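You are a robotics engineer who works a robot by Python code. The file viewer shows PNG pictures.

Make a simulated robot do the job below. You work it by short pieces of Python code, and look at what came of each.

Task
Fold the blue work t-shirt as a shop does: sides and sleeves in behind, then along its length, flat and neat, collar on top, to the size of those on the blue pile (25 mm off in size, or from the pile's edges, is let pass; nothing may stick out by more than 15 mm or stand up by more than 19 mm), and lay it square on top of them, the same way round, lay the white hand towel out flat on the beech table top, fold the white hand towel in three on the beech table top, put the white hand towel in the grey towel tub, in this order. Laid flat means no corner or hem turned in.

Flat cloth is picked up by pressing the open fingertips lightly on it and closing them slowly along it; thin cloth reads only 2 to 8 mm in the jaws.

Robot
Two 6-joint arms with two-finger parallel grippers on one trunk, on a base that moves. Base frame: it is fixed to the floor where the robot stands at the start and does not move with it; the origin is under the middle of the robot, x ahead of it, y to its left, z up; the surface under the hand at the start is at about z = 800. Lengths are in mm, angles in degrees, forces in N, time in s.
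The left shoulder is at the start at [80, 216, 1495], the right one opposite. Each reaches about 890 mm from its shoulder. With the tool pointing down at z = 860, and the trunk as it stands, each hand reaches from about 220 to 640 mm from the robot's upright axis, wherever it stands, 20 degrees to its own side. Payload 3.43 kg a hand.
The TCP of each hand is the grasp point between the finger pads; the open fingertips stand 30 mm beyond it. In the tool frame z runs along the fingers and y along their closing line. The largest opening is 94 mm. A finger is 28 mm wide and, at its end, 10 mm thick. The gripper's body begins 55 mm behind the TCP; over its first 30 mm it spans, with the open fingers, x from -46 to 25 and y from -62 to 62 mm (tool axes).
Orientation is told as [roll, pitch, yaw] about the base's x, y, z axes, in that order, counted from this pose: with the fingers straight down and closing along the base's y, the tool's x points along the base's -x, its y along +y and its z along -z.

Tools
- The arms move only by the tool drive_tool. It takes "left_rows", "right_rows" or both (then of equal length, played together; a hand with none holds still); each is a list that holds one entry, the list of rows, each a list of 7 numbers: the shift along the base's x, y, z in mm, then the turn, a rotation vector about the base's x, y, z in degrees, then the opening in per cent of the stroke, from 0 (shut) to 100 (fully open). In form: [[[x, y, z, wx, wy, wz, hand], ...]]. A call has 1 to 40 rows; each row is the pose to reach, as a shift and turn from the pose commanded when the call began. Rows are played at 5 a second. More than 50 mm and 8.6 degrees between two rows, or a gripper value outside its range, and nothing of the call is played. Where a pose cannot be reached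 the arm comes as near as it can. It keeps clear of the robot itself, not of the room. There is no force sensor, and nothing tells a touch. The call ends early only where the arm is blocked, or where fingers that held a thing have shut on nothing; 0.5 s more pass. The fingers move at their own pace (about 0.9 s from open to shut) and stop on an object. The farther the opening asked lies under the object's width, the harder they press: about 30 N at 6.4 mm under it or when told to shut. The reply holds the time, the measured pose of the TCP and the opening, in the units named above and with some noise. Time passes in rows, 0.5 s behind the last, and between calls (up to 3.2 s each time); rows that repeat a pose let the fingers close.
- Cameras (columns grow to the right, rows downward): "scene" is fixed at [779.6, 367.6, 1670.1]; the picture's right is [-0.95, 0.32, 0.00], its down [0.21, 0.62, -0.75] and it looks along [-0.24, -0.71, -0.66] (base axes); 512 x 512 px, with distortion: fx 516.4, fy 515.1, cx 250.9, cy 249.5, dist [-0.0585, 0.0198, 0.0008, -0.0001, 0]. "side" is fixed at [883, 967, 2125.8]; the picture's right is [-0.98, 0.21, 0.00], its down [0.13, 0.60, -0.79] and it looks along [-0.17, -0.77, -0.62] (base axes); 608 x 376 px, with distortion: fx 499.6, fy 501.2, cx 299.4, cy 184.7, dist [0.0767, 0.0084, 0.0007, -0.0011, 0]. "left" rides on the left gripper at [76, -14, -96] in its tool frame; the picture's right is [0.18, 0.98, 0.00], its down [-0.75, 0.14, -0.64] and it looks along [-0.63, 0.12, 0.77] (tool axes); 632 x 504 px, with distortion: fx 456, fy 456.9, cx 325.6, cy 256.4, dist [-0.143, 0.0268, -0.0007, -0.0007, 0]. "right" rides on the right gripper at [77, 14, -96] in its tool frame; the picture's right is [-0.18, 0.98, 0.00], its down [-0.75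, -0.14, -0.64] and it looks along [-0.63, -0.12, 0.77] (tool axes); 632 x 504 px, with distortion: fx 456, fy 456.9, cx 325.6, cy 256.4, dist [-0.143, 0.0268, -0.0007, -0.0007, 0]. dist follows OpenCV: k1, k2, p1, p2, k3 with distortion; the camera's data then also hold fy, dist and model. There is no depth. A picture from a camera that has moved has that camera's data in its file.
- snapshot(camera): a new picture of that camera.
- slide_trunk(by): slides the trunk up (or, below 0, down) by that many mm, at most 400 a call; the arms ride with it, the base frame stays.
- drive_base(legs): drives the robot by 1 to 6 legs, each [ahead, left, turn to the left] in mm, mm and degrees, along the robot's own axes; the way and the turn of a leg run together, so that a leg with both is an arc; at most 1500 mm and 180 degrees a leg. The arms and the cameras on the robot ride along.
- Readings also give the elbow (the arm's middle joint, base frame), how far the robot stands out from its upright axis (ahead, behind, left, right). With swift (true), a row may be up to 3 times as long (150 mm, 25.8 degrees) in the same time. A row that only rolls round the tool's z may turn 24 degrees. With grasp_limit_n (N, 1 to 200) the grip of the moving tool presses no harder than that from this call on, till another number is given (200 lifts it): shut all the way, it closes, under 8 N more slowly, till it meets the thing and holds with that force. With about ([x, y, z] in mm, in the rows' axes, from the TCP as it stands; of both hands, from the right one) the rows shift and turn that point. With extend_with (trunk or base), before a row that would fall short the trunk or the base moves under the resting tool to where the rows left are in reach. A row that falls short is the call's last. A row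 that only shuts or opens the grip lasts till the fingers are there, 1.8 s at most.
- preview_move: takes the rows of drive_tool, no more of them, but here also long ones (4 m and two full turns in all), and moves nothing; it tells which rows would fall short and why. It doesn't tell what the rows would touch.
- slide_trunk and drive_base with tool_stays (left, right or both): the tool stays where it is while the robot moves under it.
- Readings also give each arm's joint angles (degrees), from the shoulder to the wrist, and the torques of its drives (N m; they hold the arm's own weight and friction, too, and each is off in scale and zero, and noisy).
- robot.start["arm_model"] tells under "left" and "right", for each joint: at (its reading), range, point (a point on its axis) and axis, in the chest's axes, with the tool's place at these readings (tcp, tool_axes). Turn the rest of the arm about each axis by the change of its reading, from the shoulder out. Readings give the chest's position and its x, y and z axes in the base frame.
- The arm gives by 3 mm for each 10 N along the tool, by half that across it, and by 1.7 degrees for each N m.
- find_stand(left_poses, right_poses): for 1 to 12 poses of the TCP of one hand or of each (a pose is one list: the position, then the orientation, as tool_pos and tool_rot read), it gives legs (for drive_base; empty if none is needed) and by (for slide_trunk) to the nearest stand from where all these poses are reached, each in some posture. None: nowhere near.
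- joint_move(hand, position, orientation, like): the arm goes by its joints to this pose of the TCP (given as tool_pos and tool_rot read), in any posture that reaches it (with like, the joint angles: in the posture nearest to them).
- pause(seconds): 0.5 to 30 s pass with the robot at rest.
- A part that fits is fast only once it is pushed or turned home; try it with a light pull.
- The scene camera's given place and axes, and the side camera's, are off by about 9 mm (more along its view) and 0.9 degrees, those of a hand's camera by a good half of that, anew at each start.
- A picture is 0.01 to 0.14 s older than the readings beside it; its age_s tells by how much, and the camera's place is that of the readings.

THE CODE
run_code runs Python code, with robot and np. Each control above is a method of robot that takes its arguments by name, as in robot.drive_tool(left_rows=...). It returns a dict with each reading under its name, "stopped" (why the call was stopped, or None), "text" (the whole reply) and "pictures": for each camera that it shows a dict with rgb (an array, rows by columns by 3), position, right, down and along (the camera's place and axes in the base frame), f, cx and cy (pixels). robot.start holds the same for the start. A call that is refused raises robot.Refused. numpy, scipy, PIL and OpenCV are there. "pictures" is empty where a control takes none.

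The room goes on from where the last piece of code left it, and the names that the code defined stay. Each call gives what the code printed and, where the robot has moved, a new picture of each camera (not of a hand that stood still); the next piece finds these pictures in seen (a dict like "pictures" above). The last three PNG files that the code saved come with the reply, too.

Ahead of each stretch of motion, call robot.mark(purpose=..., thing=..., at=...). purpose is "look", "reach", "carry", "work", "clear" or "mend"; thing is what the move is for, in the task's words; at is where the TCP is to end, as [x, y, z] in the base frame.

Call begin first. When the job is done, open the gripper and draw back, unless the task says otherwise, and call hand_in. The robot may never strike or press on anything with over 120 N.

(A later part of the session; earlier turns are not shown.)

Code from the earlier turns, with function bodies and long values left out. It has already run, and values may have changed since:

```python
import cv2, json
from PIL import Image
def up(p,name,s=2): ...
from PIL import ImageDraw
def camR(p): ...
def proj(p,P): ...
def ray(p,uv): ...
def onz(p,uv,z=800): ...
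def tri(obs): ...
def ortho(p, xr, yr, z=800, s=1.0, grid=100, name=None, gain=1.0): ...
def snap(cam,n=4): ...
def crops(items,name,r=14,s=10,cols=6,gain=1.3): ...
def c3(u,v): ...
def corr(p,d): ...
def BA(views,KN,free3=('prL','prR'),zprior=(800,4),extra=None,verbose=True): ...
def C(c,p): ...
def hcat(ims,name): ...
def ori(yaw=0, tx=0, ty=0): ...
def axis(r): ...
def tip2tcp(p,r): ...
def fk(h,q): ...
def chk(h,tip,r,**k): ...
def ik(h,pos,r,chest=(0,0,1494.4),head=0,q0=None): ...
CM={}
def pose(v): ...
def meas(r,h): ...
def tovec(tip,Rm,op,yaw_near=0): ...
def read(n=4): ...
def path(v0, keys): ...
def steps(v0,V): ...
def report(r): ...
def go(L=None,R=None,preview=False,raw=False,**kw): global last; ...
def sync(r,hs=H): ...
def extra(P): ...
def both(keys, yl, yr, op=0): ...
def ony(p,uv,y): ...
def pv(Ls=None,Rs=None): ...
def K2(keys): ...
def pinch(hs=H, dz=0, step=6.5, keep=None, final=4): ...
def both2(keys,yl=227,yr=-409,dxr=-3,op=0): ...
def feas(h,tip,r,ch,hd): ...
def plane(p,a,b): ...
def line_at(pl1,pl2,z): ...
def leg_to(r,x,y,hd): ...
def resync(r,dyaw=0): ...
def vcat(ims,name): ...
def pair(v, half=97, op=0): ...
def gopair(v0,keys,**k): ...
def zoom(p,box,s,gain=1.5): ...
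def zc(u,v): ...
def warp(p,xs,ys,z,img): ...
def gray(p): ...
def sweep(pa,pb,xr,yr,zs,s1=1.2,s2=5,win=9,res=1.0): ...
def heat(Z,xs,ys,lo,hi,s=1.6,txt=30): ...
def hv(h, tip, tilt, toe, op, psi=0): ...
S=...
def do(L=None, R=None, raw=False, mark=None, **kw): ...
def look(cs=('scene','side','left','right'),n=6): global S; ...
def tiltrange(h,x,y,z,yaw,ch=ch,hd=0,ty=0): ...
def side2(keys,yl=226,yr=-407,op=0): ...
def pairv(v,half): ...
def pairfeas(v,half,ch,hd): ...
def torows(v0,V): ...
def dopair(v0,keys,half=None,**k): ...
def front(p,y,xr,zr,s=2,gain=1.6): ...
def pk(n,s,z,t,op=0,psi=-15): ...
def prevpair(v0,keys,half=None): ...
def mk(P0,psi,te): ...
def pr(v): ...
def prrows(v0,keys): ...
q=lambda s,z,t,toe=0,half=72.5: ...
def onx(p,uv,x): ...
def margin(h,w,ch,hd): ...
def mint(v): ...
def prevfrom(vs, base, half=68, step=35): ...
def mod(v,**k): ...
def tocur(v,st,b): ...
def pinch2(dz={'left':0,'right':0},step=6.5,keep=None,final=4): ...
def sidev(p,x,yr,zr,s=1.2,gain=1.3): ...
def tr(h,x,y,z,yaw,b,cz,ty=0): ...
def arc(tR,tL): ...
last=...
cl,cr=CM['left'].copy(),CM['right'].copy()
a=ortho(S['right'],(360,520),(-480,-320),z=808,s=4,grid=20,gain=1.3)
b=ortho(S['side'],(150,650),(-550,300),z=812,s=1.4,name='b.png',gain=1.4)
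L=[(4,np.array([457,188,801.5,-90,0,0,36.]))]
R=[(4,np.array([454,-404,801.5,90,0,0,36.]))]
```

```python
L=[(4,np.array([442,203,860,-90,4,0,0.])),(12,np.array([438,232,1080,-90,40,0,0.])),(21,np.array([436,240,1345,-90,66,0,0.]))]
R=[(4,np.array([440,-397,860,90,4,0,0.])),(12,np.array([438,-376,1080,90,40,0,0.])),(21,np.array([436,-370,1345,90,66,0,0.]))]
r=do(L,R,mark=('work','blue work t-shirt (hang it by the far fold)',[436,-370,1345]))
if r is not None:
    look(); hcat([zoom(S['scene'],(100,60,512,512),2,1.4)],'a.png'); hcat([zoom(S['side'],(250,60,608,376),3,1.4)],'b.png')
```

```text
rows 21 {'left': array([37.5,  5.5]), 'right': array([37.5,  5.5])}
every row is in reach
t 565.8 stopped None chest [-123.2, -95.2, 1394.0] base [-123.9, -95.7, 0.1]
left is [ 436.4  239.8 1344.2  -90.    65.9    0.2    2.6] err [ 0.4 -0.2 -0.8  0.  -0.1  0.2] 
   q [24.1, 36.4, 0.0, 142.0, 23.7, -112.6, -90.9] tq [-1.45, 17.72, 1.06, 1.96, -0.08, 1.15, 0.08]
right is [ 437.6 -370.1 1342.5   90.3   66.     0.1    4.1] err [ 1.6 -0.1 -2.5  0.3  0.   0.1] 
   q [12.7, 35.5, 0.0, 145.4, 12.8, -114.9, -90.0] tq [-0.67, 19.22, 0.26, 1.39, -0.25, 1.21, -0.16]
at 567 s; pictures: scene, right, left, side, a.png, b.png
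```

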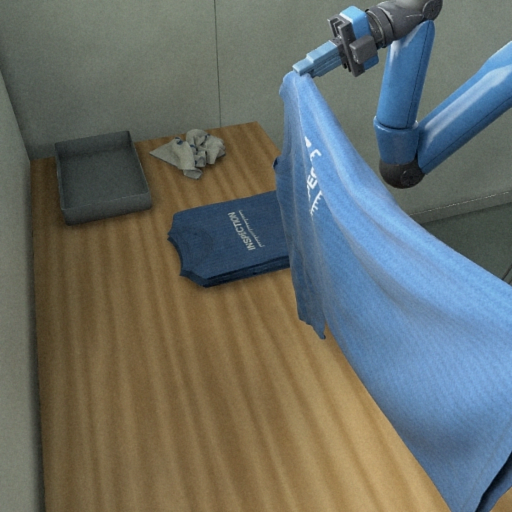

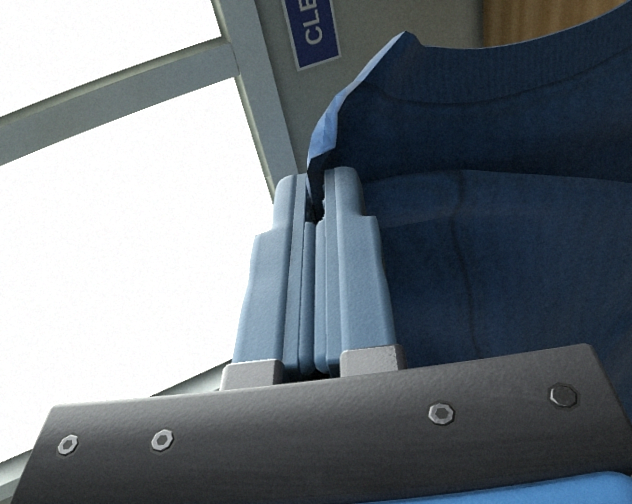

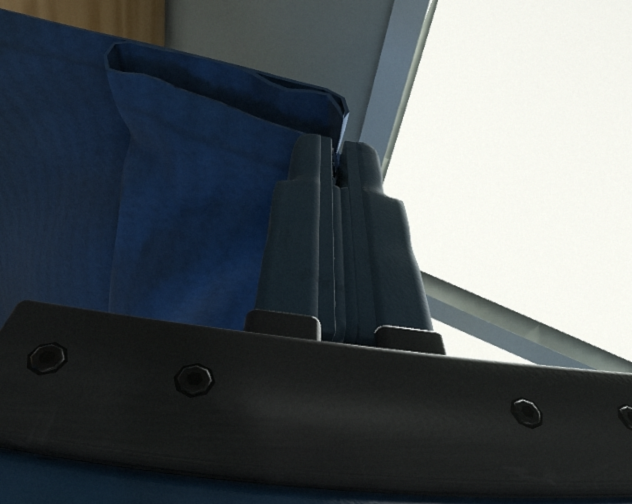

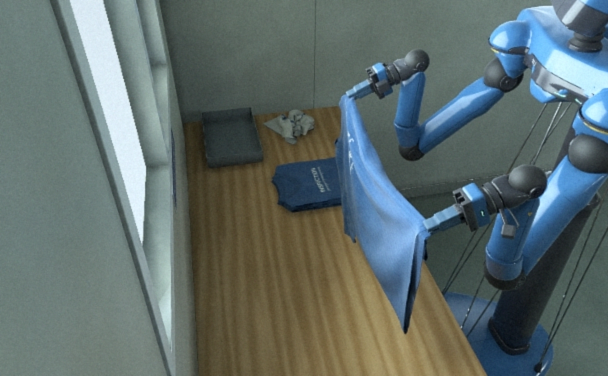

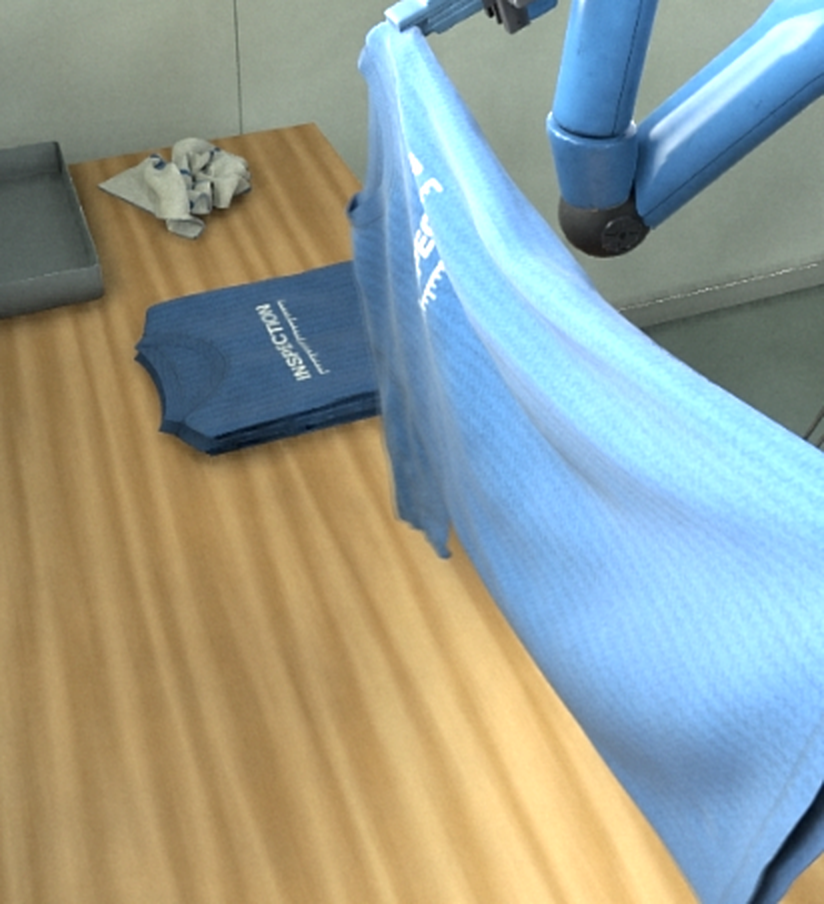

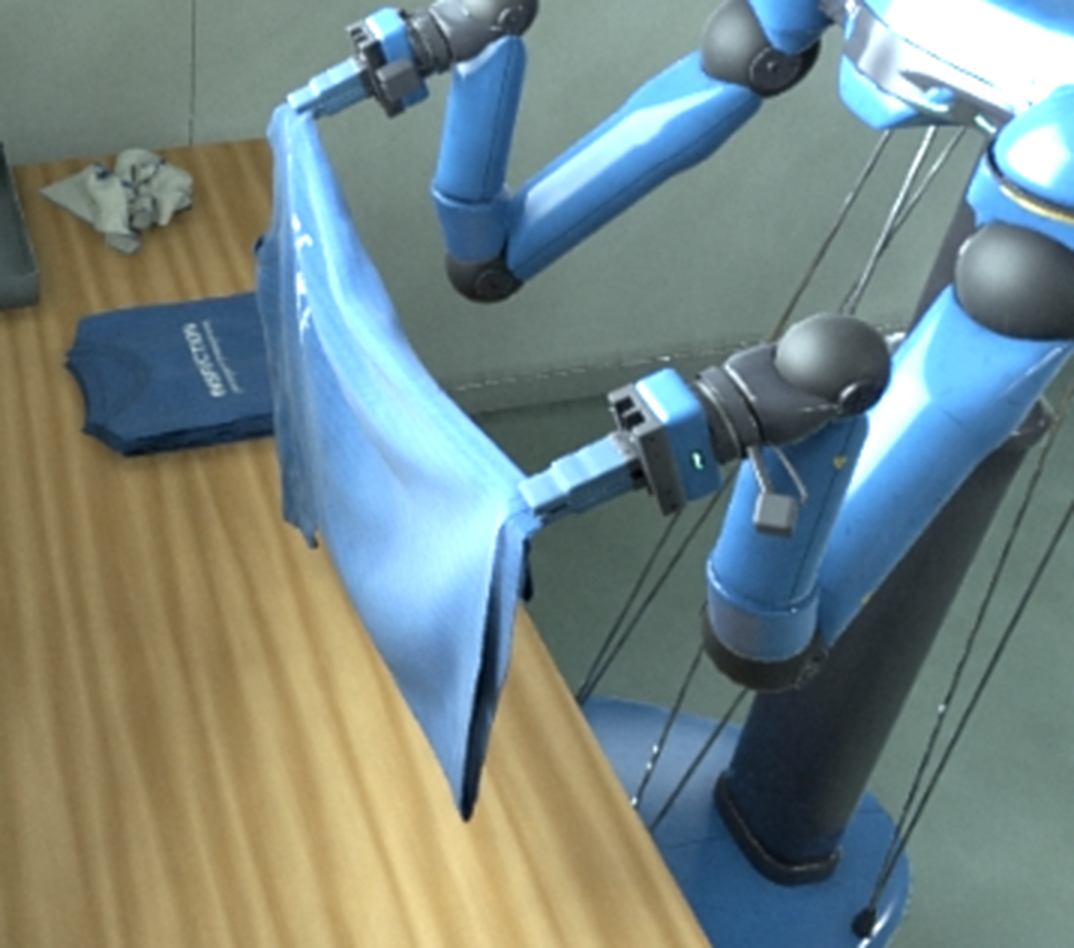

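```python
def orthox(p,X,yr,zr,s=1.0,grid=100,gain=1.3):
    ys=np.arange(yr[1],yr[0],-1/s); zs=np.arange(zr[1],zr[0],-1/s); Z,Y=np.meshgrid(zs,ys,indexing='ij')
    uv=proj(p,np.stack([np.full_like(Y,X),Y,Z],-1)).astype(np.float32)
    im=np.clip(cv2.remap(p['rgb'],uv[...,0],uv[...,1],cv2.INTER_CUBIC).astype(float)*gain,0,255).astype(np.uint8)
    I=Image.fromarray(im); dr=ImageDraw.Draw(I,'RGBA')
    for z in range(int(np.ceil(zr[0]/grid)*grid),zr[1]+1,grid):
        v=(zr[1]-z)*s; dr.line([(0,v),(I.width,v)],fill=(255,255,0,90)); dr.text((2,v+1),str(z),fill=(255,255,0,255))
    for y in range(int(np.ceil(yr[0]/grid)*grid),yr[1]+1,grid):
        u=(yr[1]-y)*s; dr.line([(u,0),(u,I.height)],fill=(255,255,0,90)); dr.text((u+2,2),str(y),fill=(255,255,0,255))
    return I
hcat([orthox(S['scene'],442,(-500,320),(780,1400),gain=1.1)],'a.png')
hcat([orthox(S['side'],442,(-500,320),(780,1400),gain=1.1)],'b.png')
print(tri([(S['scene'],(100+445/2,60+557/2)),(S['side'],(250+314/3,60+547/3))]))
print(tri([(S['scene'],(100+398/2,60+517/2)),(S['side'],(250+286/3,60+520/3))]))
print(tri([(S['scene'],(100+349/2,60+210/2)),(S['side'],(250+257/3,60+248/3))]))
```

```text
(array([ 449.9, -156.8,  906.3]), [array([ 0.2, -0.3]), array([-0.2,  0.1])])
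(array([ 444. , -274.8,  834. ]), [array([ 0.1, -0.2]), array([-0.1,  0.1])])
(array([ 457. , -410.5, 1145.3]), [array([0.2, 0.5]), array([-0.1, -0.3])])
at 567 s; pictures: a.png, b.png
```

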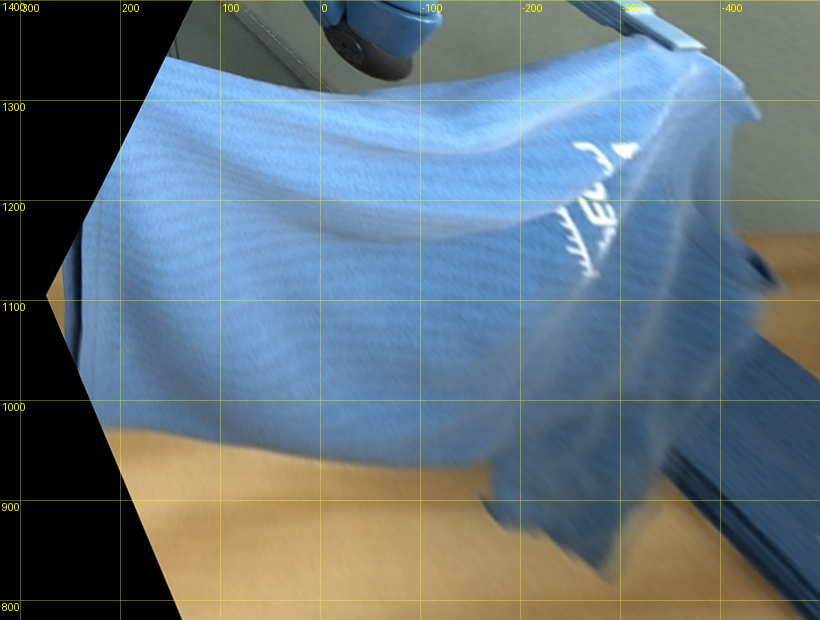

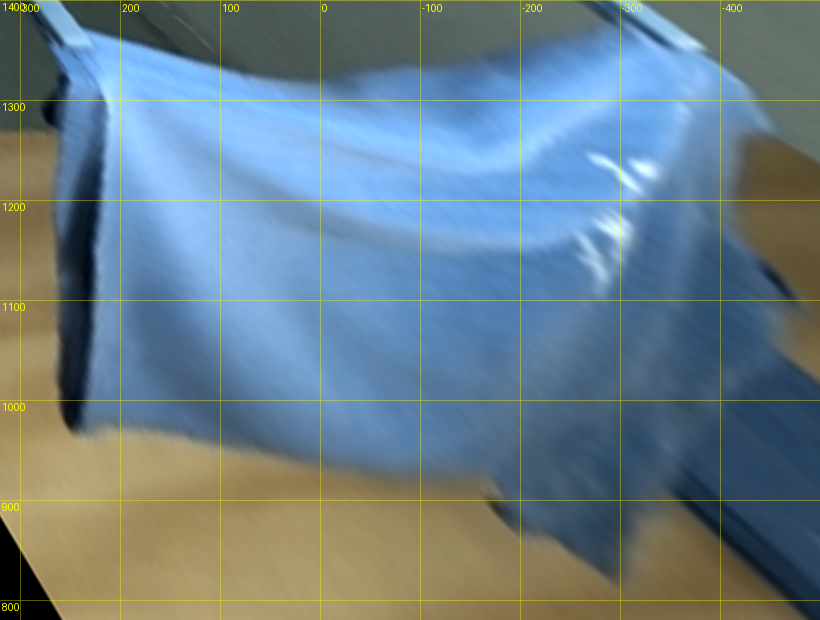

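```python
do([(3,mod(CM['left'],dy=12))],[(3,mod(CM['right'],dy=-6))])
lg=leg_to(last,-335,-62,0); print(lg)
look(('scene','side'))
hcat([orthox(S['scene'],442,(-500,320),(780,1400),gain=1.1)],'a.png')
hcat([orthox(S['side'],442,(-500,320),(780,1400),gain=1.1)],'b.png')
```

```text
rows 3 {'left': array([5.8, 0. ]), 'right': array([2.9, 0. ])}
every row is in reach
t 568.4 stopped None chest [-123.3, -95.2, 1394.0] base [-123.9, -95.7, 0.1]
left is [ 435.9  252.1 1343.9  -90.1   65.8    0.1    2.6] err [-0.1  0.1 -1.1 -0.1 -0.2  0.1] 
   q [26.4, 36.5, 0.0, 141.1, 25.9, -112.0, -91.3] tq [-1.29, 18.22, 1.14, 2.36, -0.19, 1.09, 0.1]
right is [ 436.8 -375.9 1342.9   90.3   66.     0.1    4.1] err [ 0.8  0.1 -2.1  0.3  0.   0.1] 
   q [13.9, 35.5, 0.0, 145.3, 14.1, -114.8, -90.0] tq [0.29, 18.54, 0.27, 0.93, -0.2, 1.2, -0.15]
[-211.0705376148201, 33.88421094787503, -0.1]
at 569 s; pictures: scene, right, left, side, a.png, b.png
```

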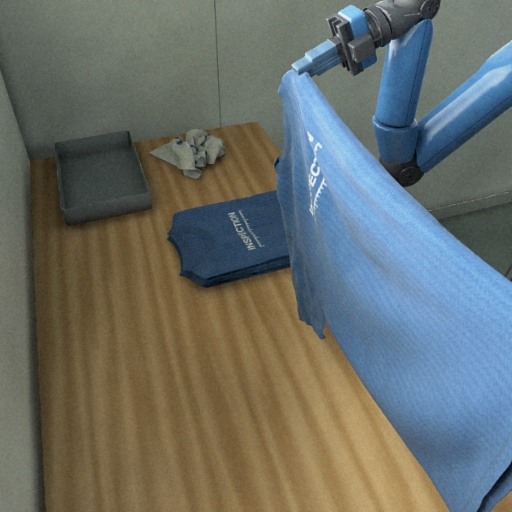

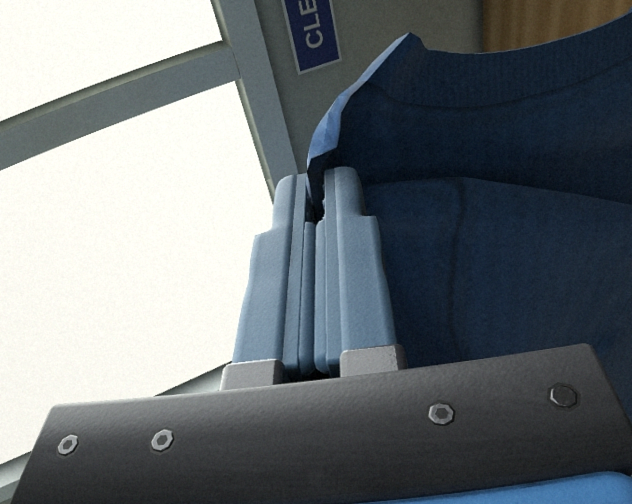

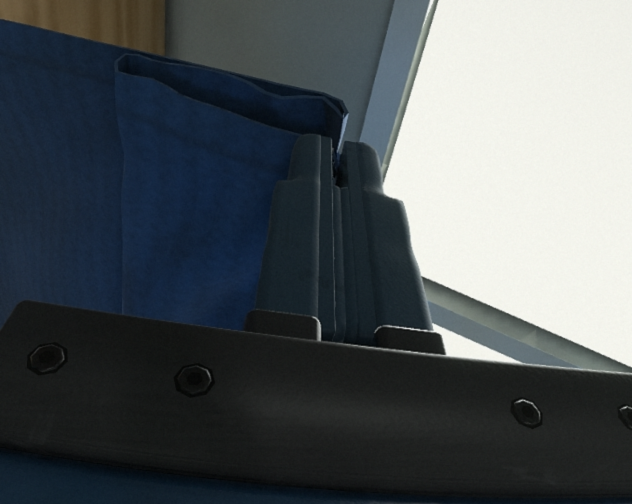

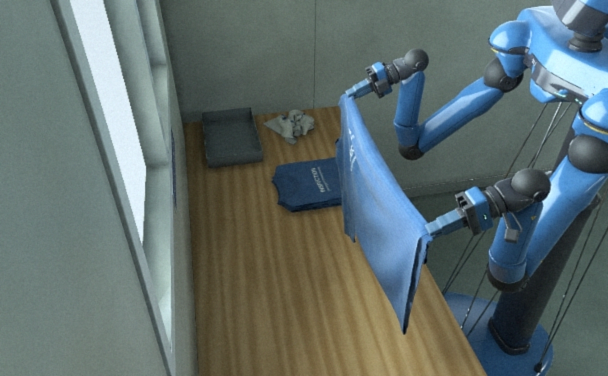

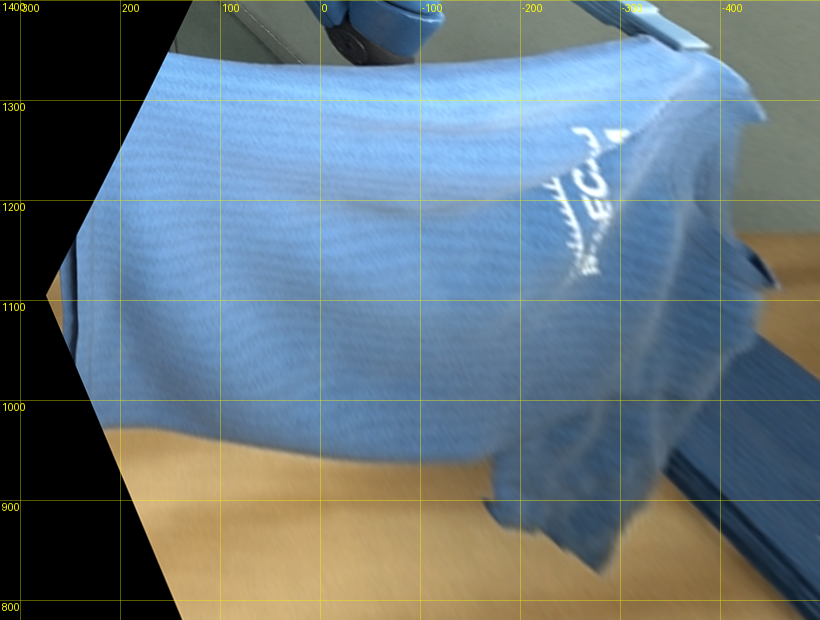

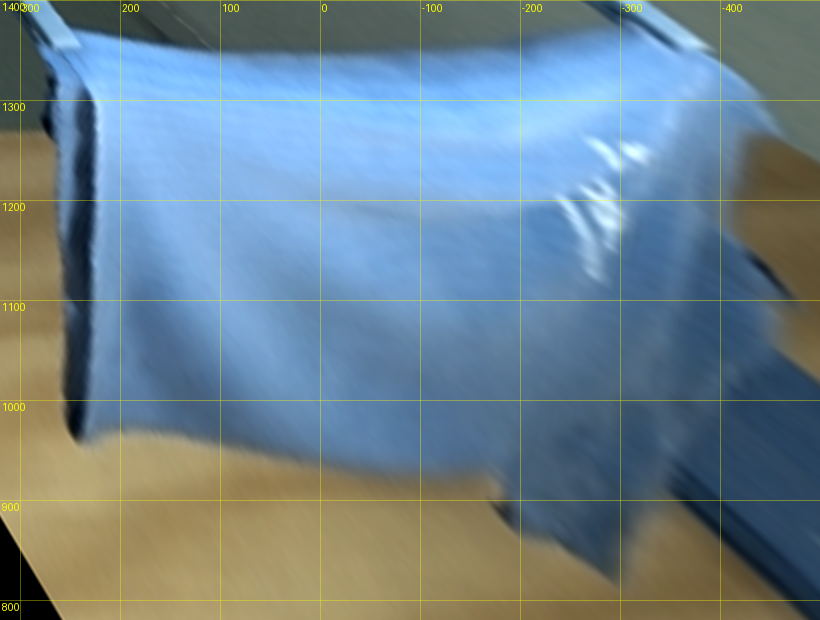

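```python
robot.mark(purpose='work',thing='blue work t-shirt (lay it out face-down)',at=[712,-358,830])
lg=[-238,0,0]
r=robot.drive_base(legs=[lg]); print(r['stopped']); r=robot.pause(seconds=0.5); last=r; resync(r,r['robot x, y, heading'][2]-0.1); report(r)
look(('scene','side'))
hcat([orthox(S['scene'],204,(-500,320),(780,1400),gain=1.1)],'a.png')
hcat([orthox(S['side'],204,(-500,320),(780,1400),gain=1.1)],'b.png')
```

```text
None
{'left': array([ 196.1,  251.7, 1344.1,  -90.1,   65.9,    0.1,    0. ]), 'right': array([ 197. , -376.1, 1343.8,   90.3,   65.8,    0.1,    0. ])}
t 572.3 stopped None chest [-363.2, -95.2, 1394.0] base [-363.5, -97.5, -0.0]
left is [ 196.1  251.7 1344.1  -90.1   65.9    0.1    2.6] err [0. 0. 0. 0. 0. 0.] 
   q [26.3, 36.4, 0.0, 141.1, 25.8, -111.9, -91.3] tq [-1.39, 18.17, 1.14, 2.25, -0.11, 1.09, 0.08]
right is [ 197.  -376.1 1343.8   90.3   65.8    0.1    4.1] err [0. 0. 0. 0. 0. 0.] 
   q [13.9, 35.9, 0.0, 145.1, 14.2, -115.2, -89.9] tq [-0.05, 19.19, 0.39, 1.21, -0.23, 1.09, -0.12]
at 575 s; pictures: scene, right, left, side, a.png, b.png
```

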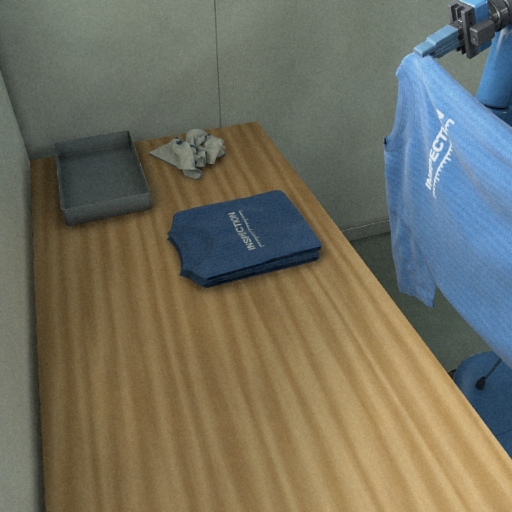

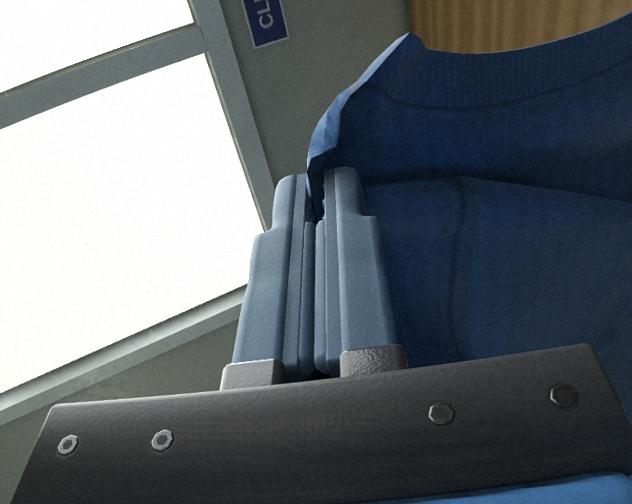

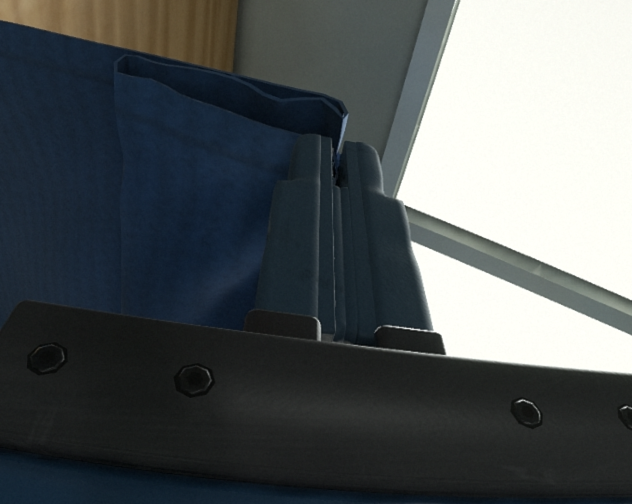

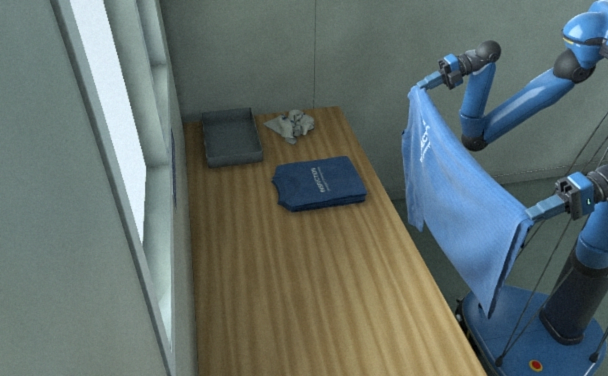

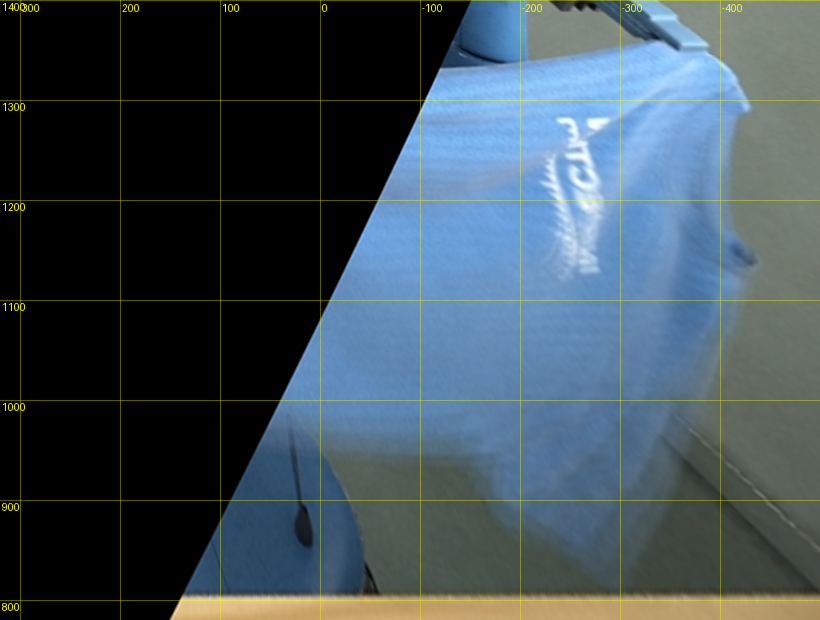

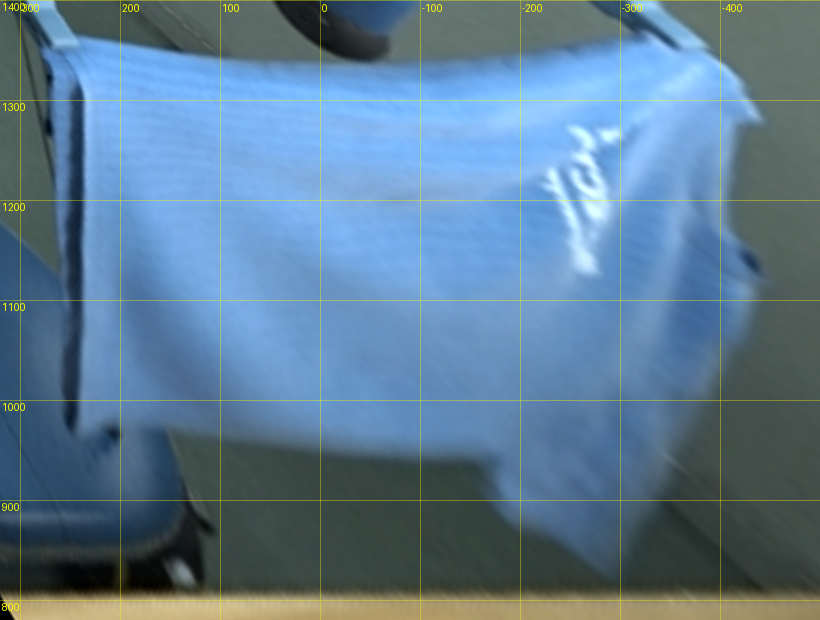

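```python
robot.pause(seconds=3)
ims=[]
for i in range(4):
    p=robot.snapshot(camera='scene')['pictures']['scene']
    ims.append(zoom(p,(340,180,500,360),2,1.3))
hcat(ims,'a.png')
```

```text
at 578 s; pictures: scene, side, a.png
```

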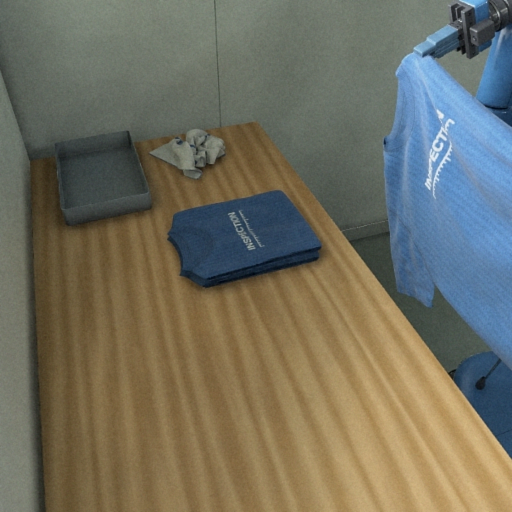

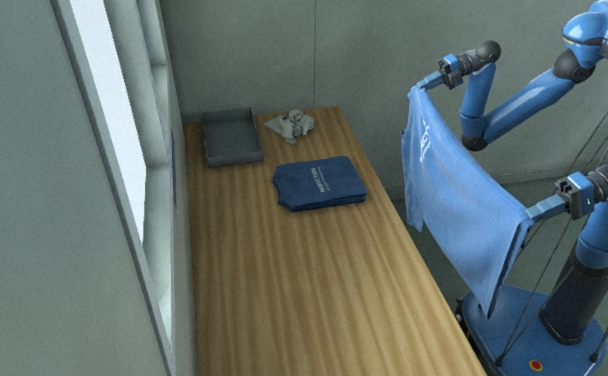

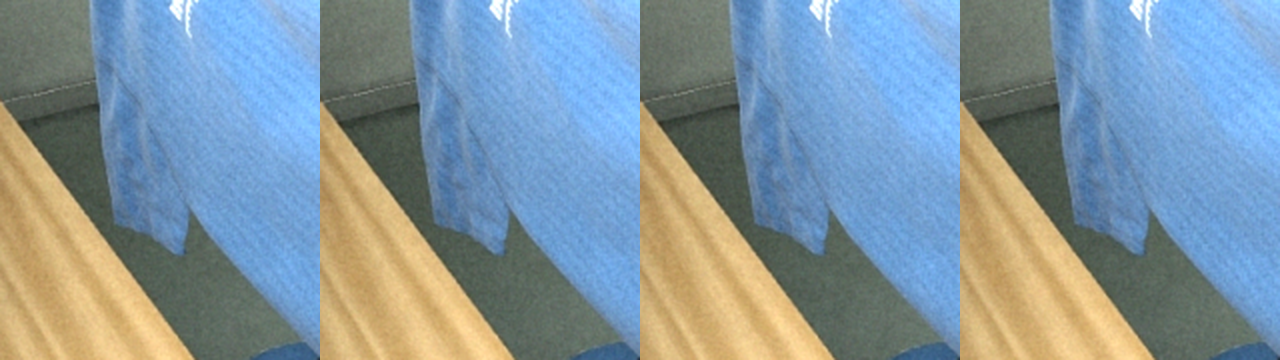

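```python
def P(x,z,t,dy): return np.array([x,254+dy,z,-90,t,0,0.]),np.array([x,-379+dy,z,90,t,0,0.])
ks=[(4,P(232,1312,65,0)),(10,P(358,1189,61,3)),(17,P(488,1060,55,8))]
r=do([(n,p[0]) for n,p in ks],[(n,p[1]) for n,p in ks])
if r is not None:
    look(('scene','side'))
    a=ortho(S['scene'],(150,650),(-550,350),z=802,s=1.2,name='a.png',gain=1.3)
```

```text
rows 17 {'left': array([34.5,  1.1]), 'right': array([34.5,  1.1])}
every row is in reach
t 582.1 stopped None chest [-362.3, -95.3, 1394.0] base [-363.4, -97.5, -0.0]
left is [ 488.5  261.4 1059.7  -90.1   55.     0.1    2.4] err [ 0.5 -0.6 -0.3 -0.1  0.   0.1] 
   q [13.7, 43.8, 0.0, 59.5, 14.5, -49.9, -107.5] tq [-0.81, 25.46, 1.17, 8.28, 0.19, 0.85, 0.06]
right is [ 488.4 -370.7 1060.1   90.1   55.    -0.1    4.1] err [ 0.4  0.3  0.1  0.1  0.  -0.1] 
   q [5.9, 41.0, 0.0, 64.8, 6.1, -51.0, -97.2] tq [0.22, 27.92, 0.0, 6.87, -0.03, 0.93, -0.1]
at 583 s; pictures: scene, right, left, side, a.png
```

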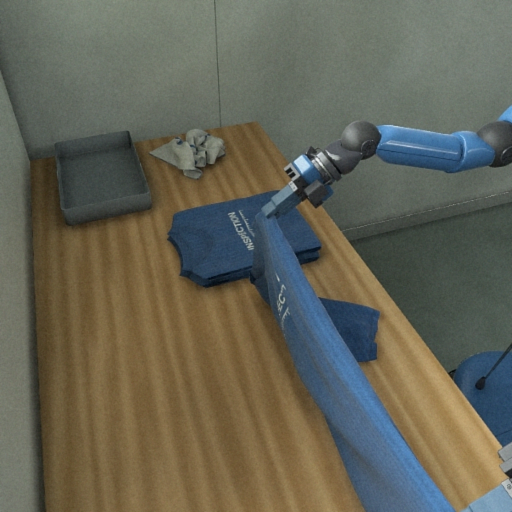

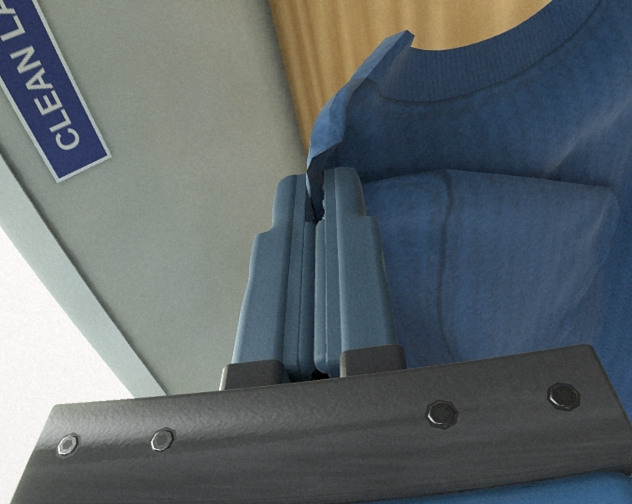

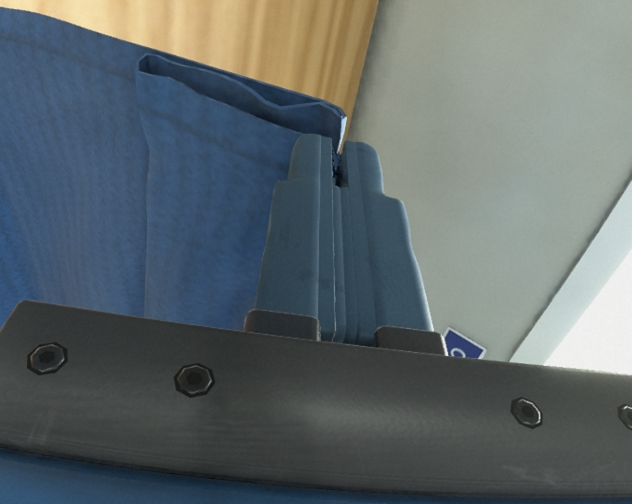

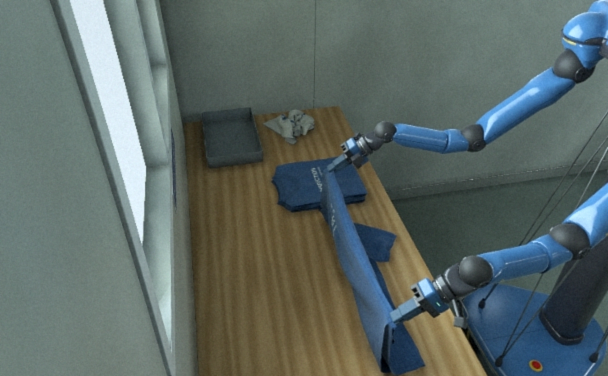

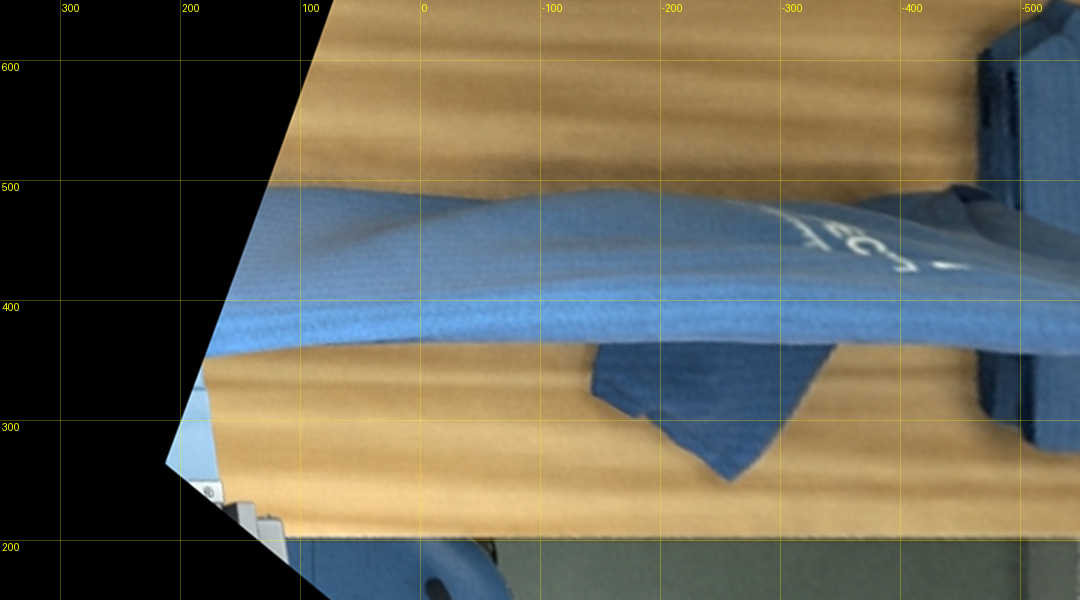

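```python
for t in (30,35,40,45):
    print(t,[feas(h,np.array([742,y,806.]),ori(yw,t,0),np.array([-12,-45,1335.]),0)[0] for h,y,yw in (('left',275,-90),('right',-358,90))])
lg=leg_to(last,-10,-45,0); print(lg)
r=robot.drive_base(legs=[lg],tool_stays='both'); print(r['stopped']); last=r; report(r)
r=robot.slide_trunk(by=-60,tool_stays='both'); print(r['stopped']); last=r; report(r)
```

```text
30 [np.True_, np.True_]
35 [np.True_, np.True_]
40 [np.True_, np.True_]
45 [np.True_, np.True_]
[353.4, 52.5, 0.0]
None
t 591.0 stopped None chest [-13.0, -42.5, 1393.9] base [-16.0, -42.7, 0.2]
left is [ 484.1  262.9 1059.2  -89.9   55.     0.3    2.4] err [-3.9  0.9 -0.8  0.1 -0.   0.3] 
   q [21.4, -11.0, 0.0, 138.3, 17.9, -74.9, -107.6] tq [-1.77, 8.05, 1.14, 7.36, 0.06, 0.88, 0.14]
right is [ 485.5 -369.4 1059.6   90.2   55.     0.     4.1] err [-2.5  1.6 -0.4  0.2  0.   0. ] 
   q [26.5, -9.4, 0.0, 137.0, 22.0, -76.5, -111.4] tq [-0.46, 9.01, 0.13, 5.85, 0.12, 0.9, -0.06]
None
t 592.6 stopped None chest [-12.9, -42.8, 1333.9] base [-16.0, -42.7, 0.2]
left is [ 484.3  262.  1060.   -89.9   55.     0.3    2.4] err [-3.7  0.  -0.   0.1 -0.   0.3] 
   q [21.2, -3.5, 0.0, 144.9, 17.1, -88.3, -103.2] tq [-1.3, 10.16, 1.1, 6.08, 0.12, 0.88, 0.12]
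right is [ 485.8 -369.2 1060.2   90.2   55.     0.     4.1] err [-2.2  1.8  0.2  0.2  0.   0. ] 
   q [26.4, -2.1, 0.0, 143.3, 21.2, -89.2, -106.2] tq [-0.15, 10.52, 0.23, 4.94, 0.25, 0.89, -0.08]
at 593 s; pictures: scene, right, left, side
```

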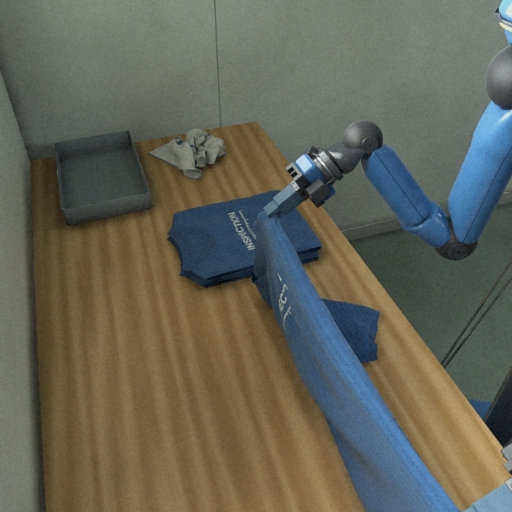

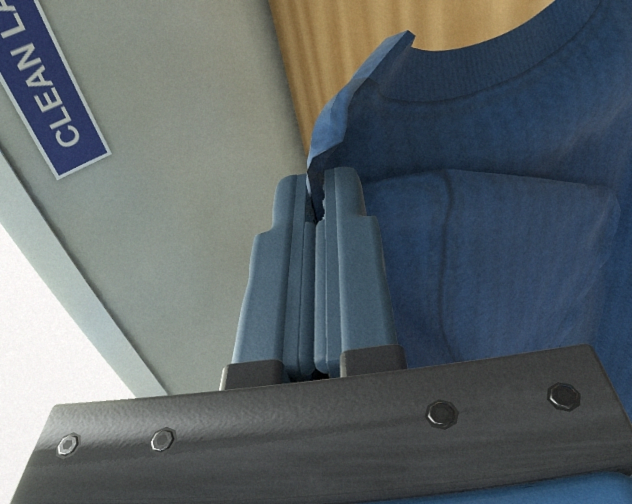

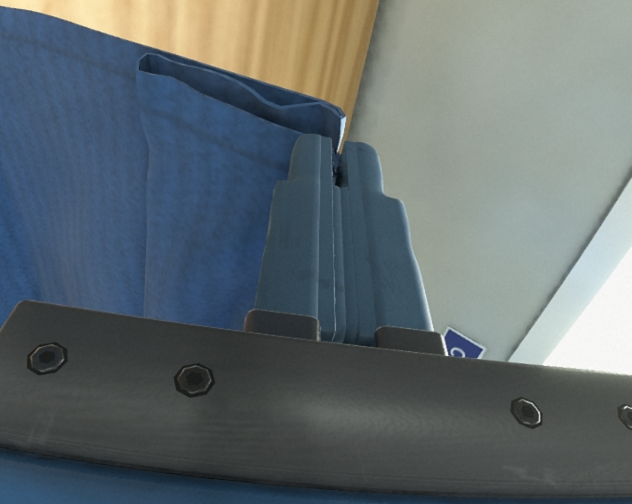

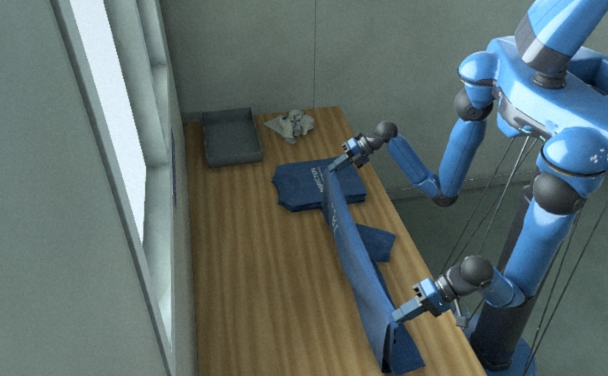

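```python
r=robot.pause(seconds=0.5); last=r; resync(r,0)
ks=[(5,P(570,985,50,13)),(11,P(675,885,38,21)),(17,P(744,810,28,24))]
r=do([(n,p[0]) for n,p in ks],[(n,p[1]) for n,p in ks])
if r is not None:
    look()
    a=ortho(S['scene'],(150,850),(-550,350),z=804,s=1.2,name='a.png',gain=1.3)
    a=ortho(S['side'],(150,850),(-550,350),z=804,s=1.2,name='b.png',gain=1.3)
```

```text
{'left': array([ 484. ,  262.1, 1059.7,  -89.9,   55. ,    0.3,    0. ]), 'right': array([ 485.4, -369.1, 1059.7,   90.2,   55. ,    0. ,    0. ])}
rows 17 {'left': array([30.1,  2.2]), 'right': array([29.8,  2.2])}
every row is in reach
t 597.4 stopped None chest [-14.1, -42.7, 1334.4] base [-16.1, -42.7, 0.2]
left is [742.8 278.5 810.9 -89.9  28.4   0.    2.4] err [-1.2  0.5  0.9  0.1  0.4  0. ] 
   q [10.4, 40.2, 0.0, 45.0, 5.8, -57.3, -102.3] tq [-1.6, 23.72, 1.2, 6.48, -0.02, 0.43, 0.12]
right is [ 743.2 -355.5  810.8   90.1   28.2    0.     4.1] err [-0.8 -0.5  0.8  0.1  0.2  0. ] 
   q [9.9, 39.7, 0.0, 45.8, 5.4, -57.8, -101.6] tq [-0.07, 25.95, 0.3, 5.81, 0.03, 0.43, -0.15]
at 597 s; pictures: scene, right, left, side, a.png, b.png
```

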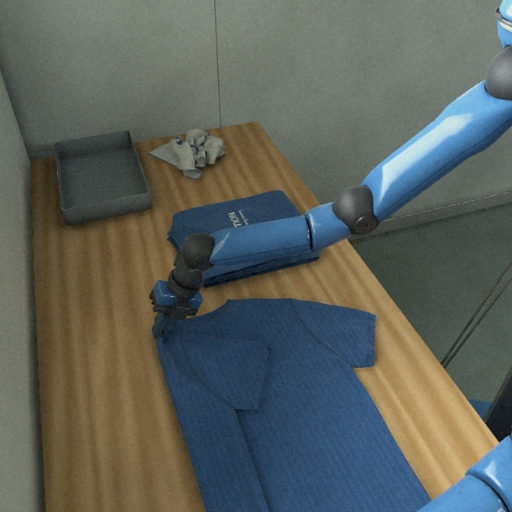

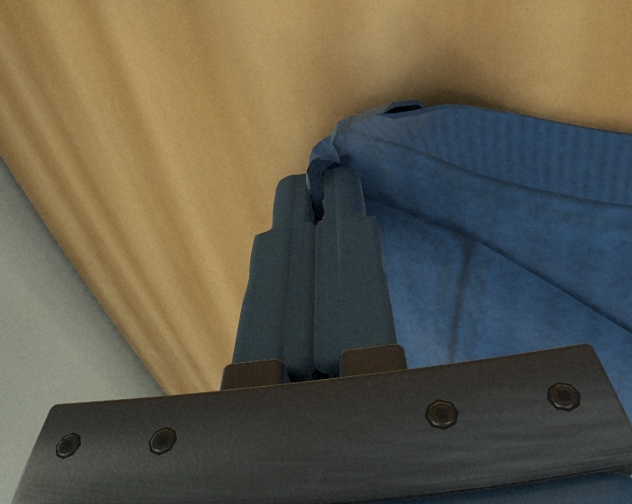

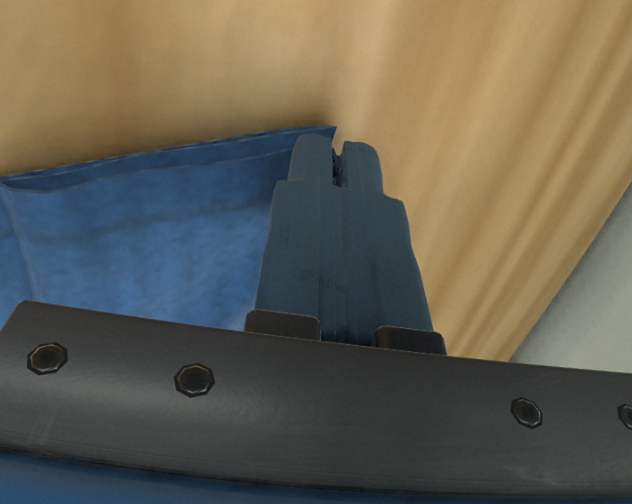

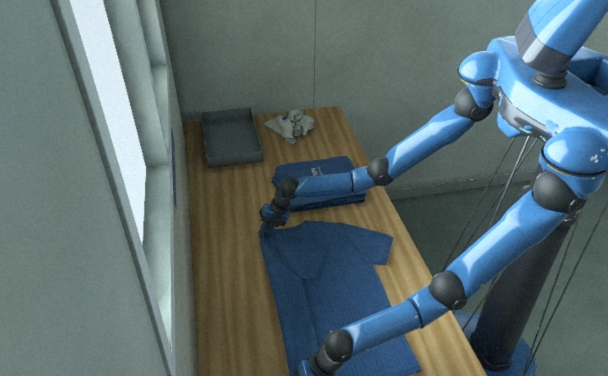

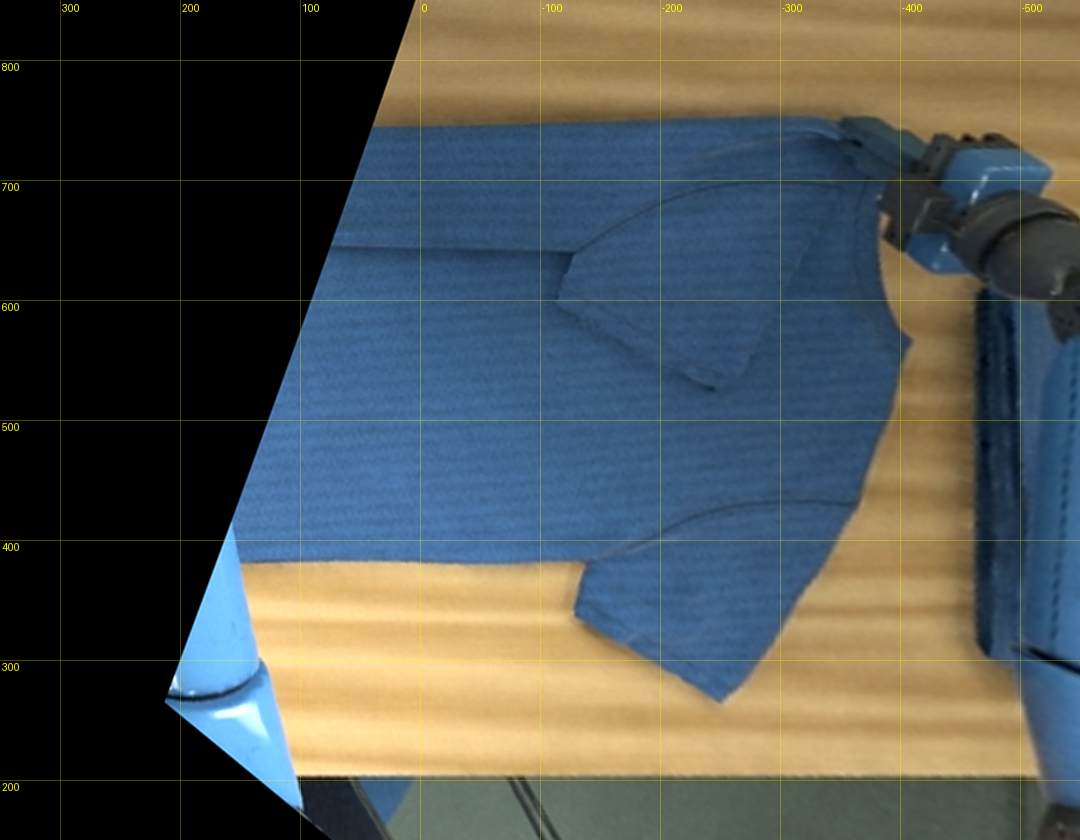

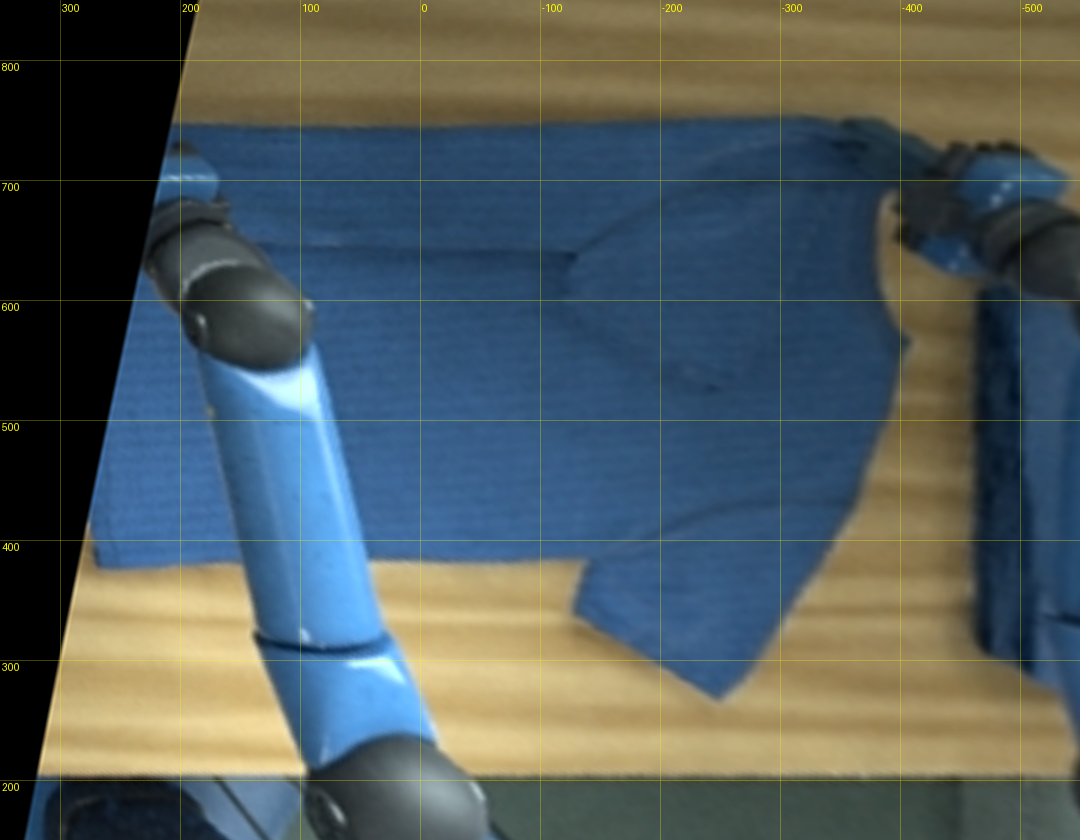

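```python
cl,cr=CM['left'].copy(),CM['right'].copy()
L=[(3,mod(cl,dx=10,dz=6,op=26)),(6,mod(cl,dx=0,z=862,op=36,tx=26)),(13,np.array([520,262,885,-90,8,0,36.])),(19,np.array([388,250,845,-90,0,0,36.]))]
R=[(3,mod(cr,dx=10,dz=6,op=26)),(6,mod(cr,dx=0,z=862,op=36,tx=26)),(13,np.array([480,-290,885,90,6,0,36.])),(19,np.array([279,-251,845,90,0,0,36.]))]
go(L,R,preview=True)
# the fold that follows, from the same stand
def W4(xe=716):
    R=[(5,np.array([365,-251,935,90,5,0,0.])),(10,np.array([490,-251,972,90,20,0,0.])),(15,np.array([620,-251,925,90,12,0,0.])),(20,np.array([xe,-251,826,90,12,0,0.]))]
    L=[(5,np.array([435,250,865,-90,0,0,0.])),(10,np.array([490,250,880,-90,0,0,0.])),(15,np.array([540,250,862,-90,0,0,0.])),(20,np.array([585,250,820,-90,0,0,0.]))]
    return L,R
L4,R4=W4()
print(pv([L[-1][1],mod(L[-1][1],z=801.5)]+[k[1] for k in L4],[R[-1][1],mod(R[-1][1],z=801.5)]+[k[1] for k in R4]))
```

```text
rows 19 {'left': array([39.6,  3.2]), 'right': array([48.2,  3.7])}
left hand would fall short: row 16, 17, 18, 19 (row 16: joint 5 at its end (1 is at the shoulder); short by 29.0 mm and 2.0 degrees; the last pose is in reach with the trunk moved by 50.0 mm; with extend_with the robot looks for a place from which the rows are in reach)
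right hand would fall short: row 14, 15, 16, 17, 18 (row 14: joint 5 at its end (1 is at the shoulder); short by 40.0 mm and 2.0 degrees; another posture of the arm reaches the last pose; with extend_with the robot looks for a place from which the rows are in reach)
left hand would fall short: row 1, 3, 4, 5 (row 1: joint 5 at its end (1 is at the shoulder); short by 9.0 mm and 1.0 degrees; another posture of the arm reaches the last pose; with extend_with the robot looks for a place from which the rows are in reach)
right hand would fall short: row 3, 4, 5 (row 3: joint 5 at its end (1 is at the shoulder); short by 96.0 mm and 2.0 degrees; another posture of the arm reaches the last pose; with extend_with the robot looks for a place from which the rows are in reach)
at 597 s; pictures: scene, side
```

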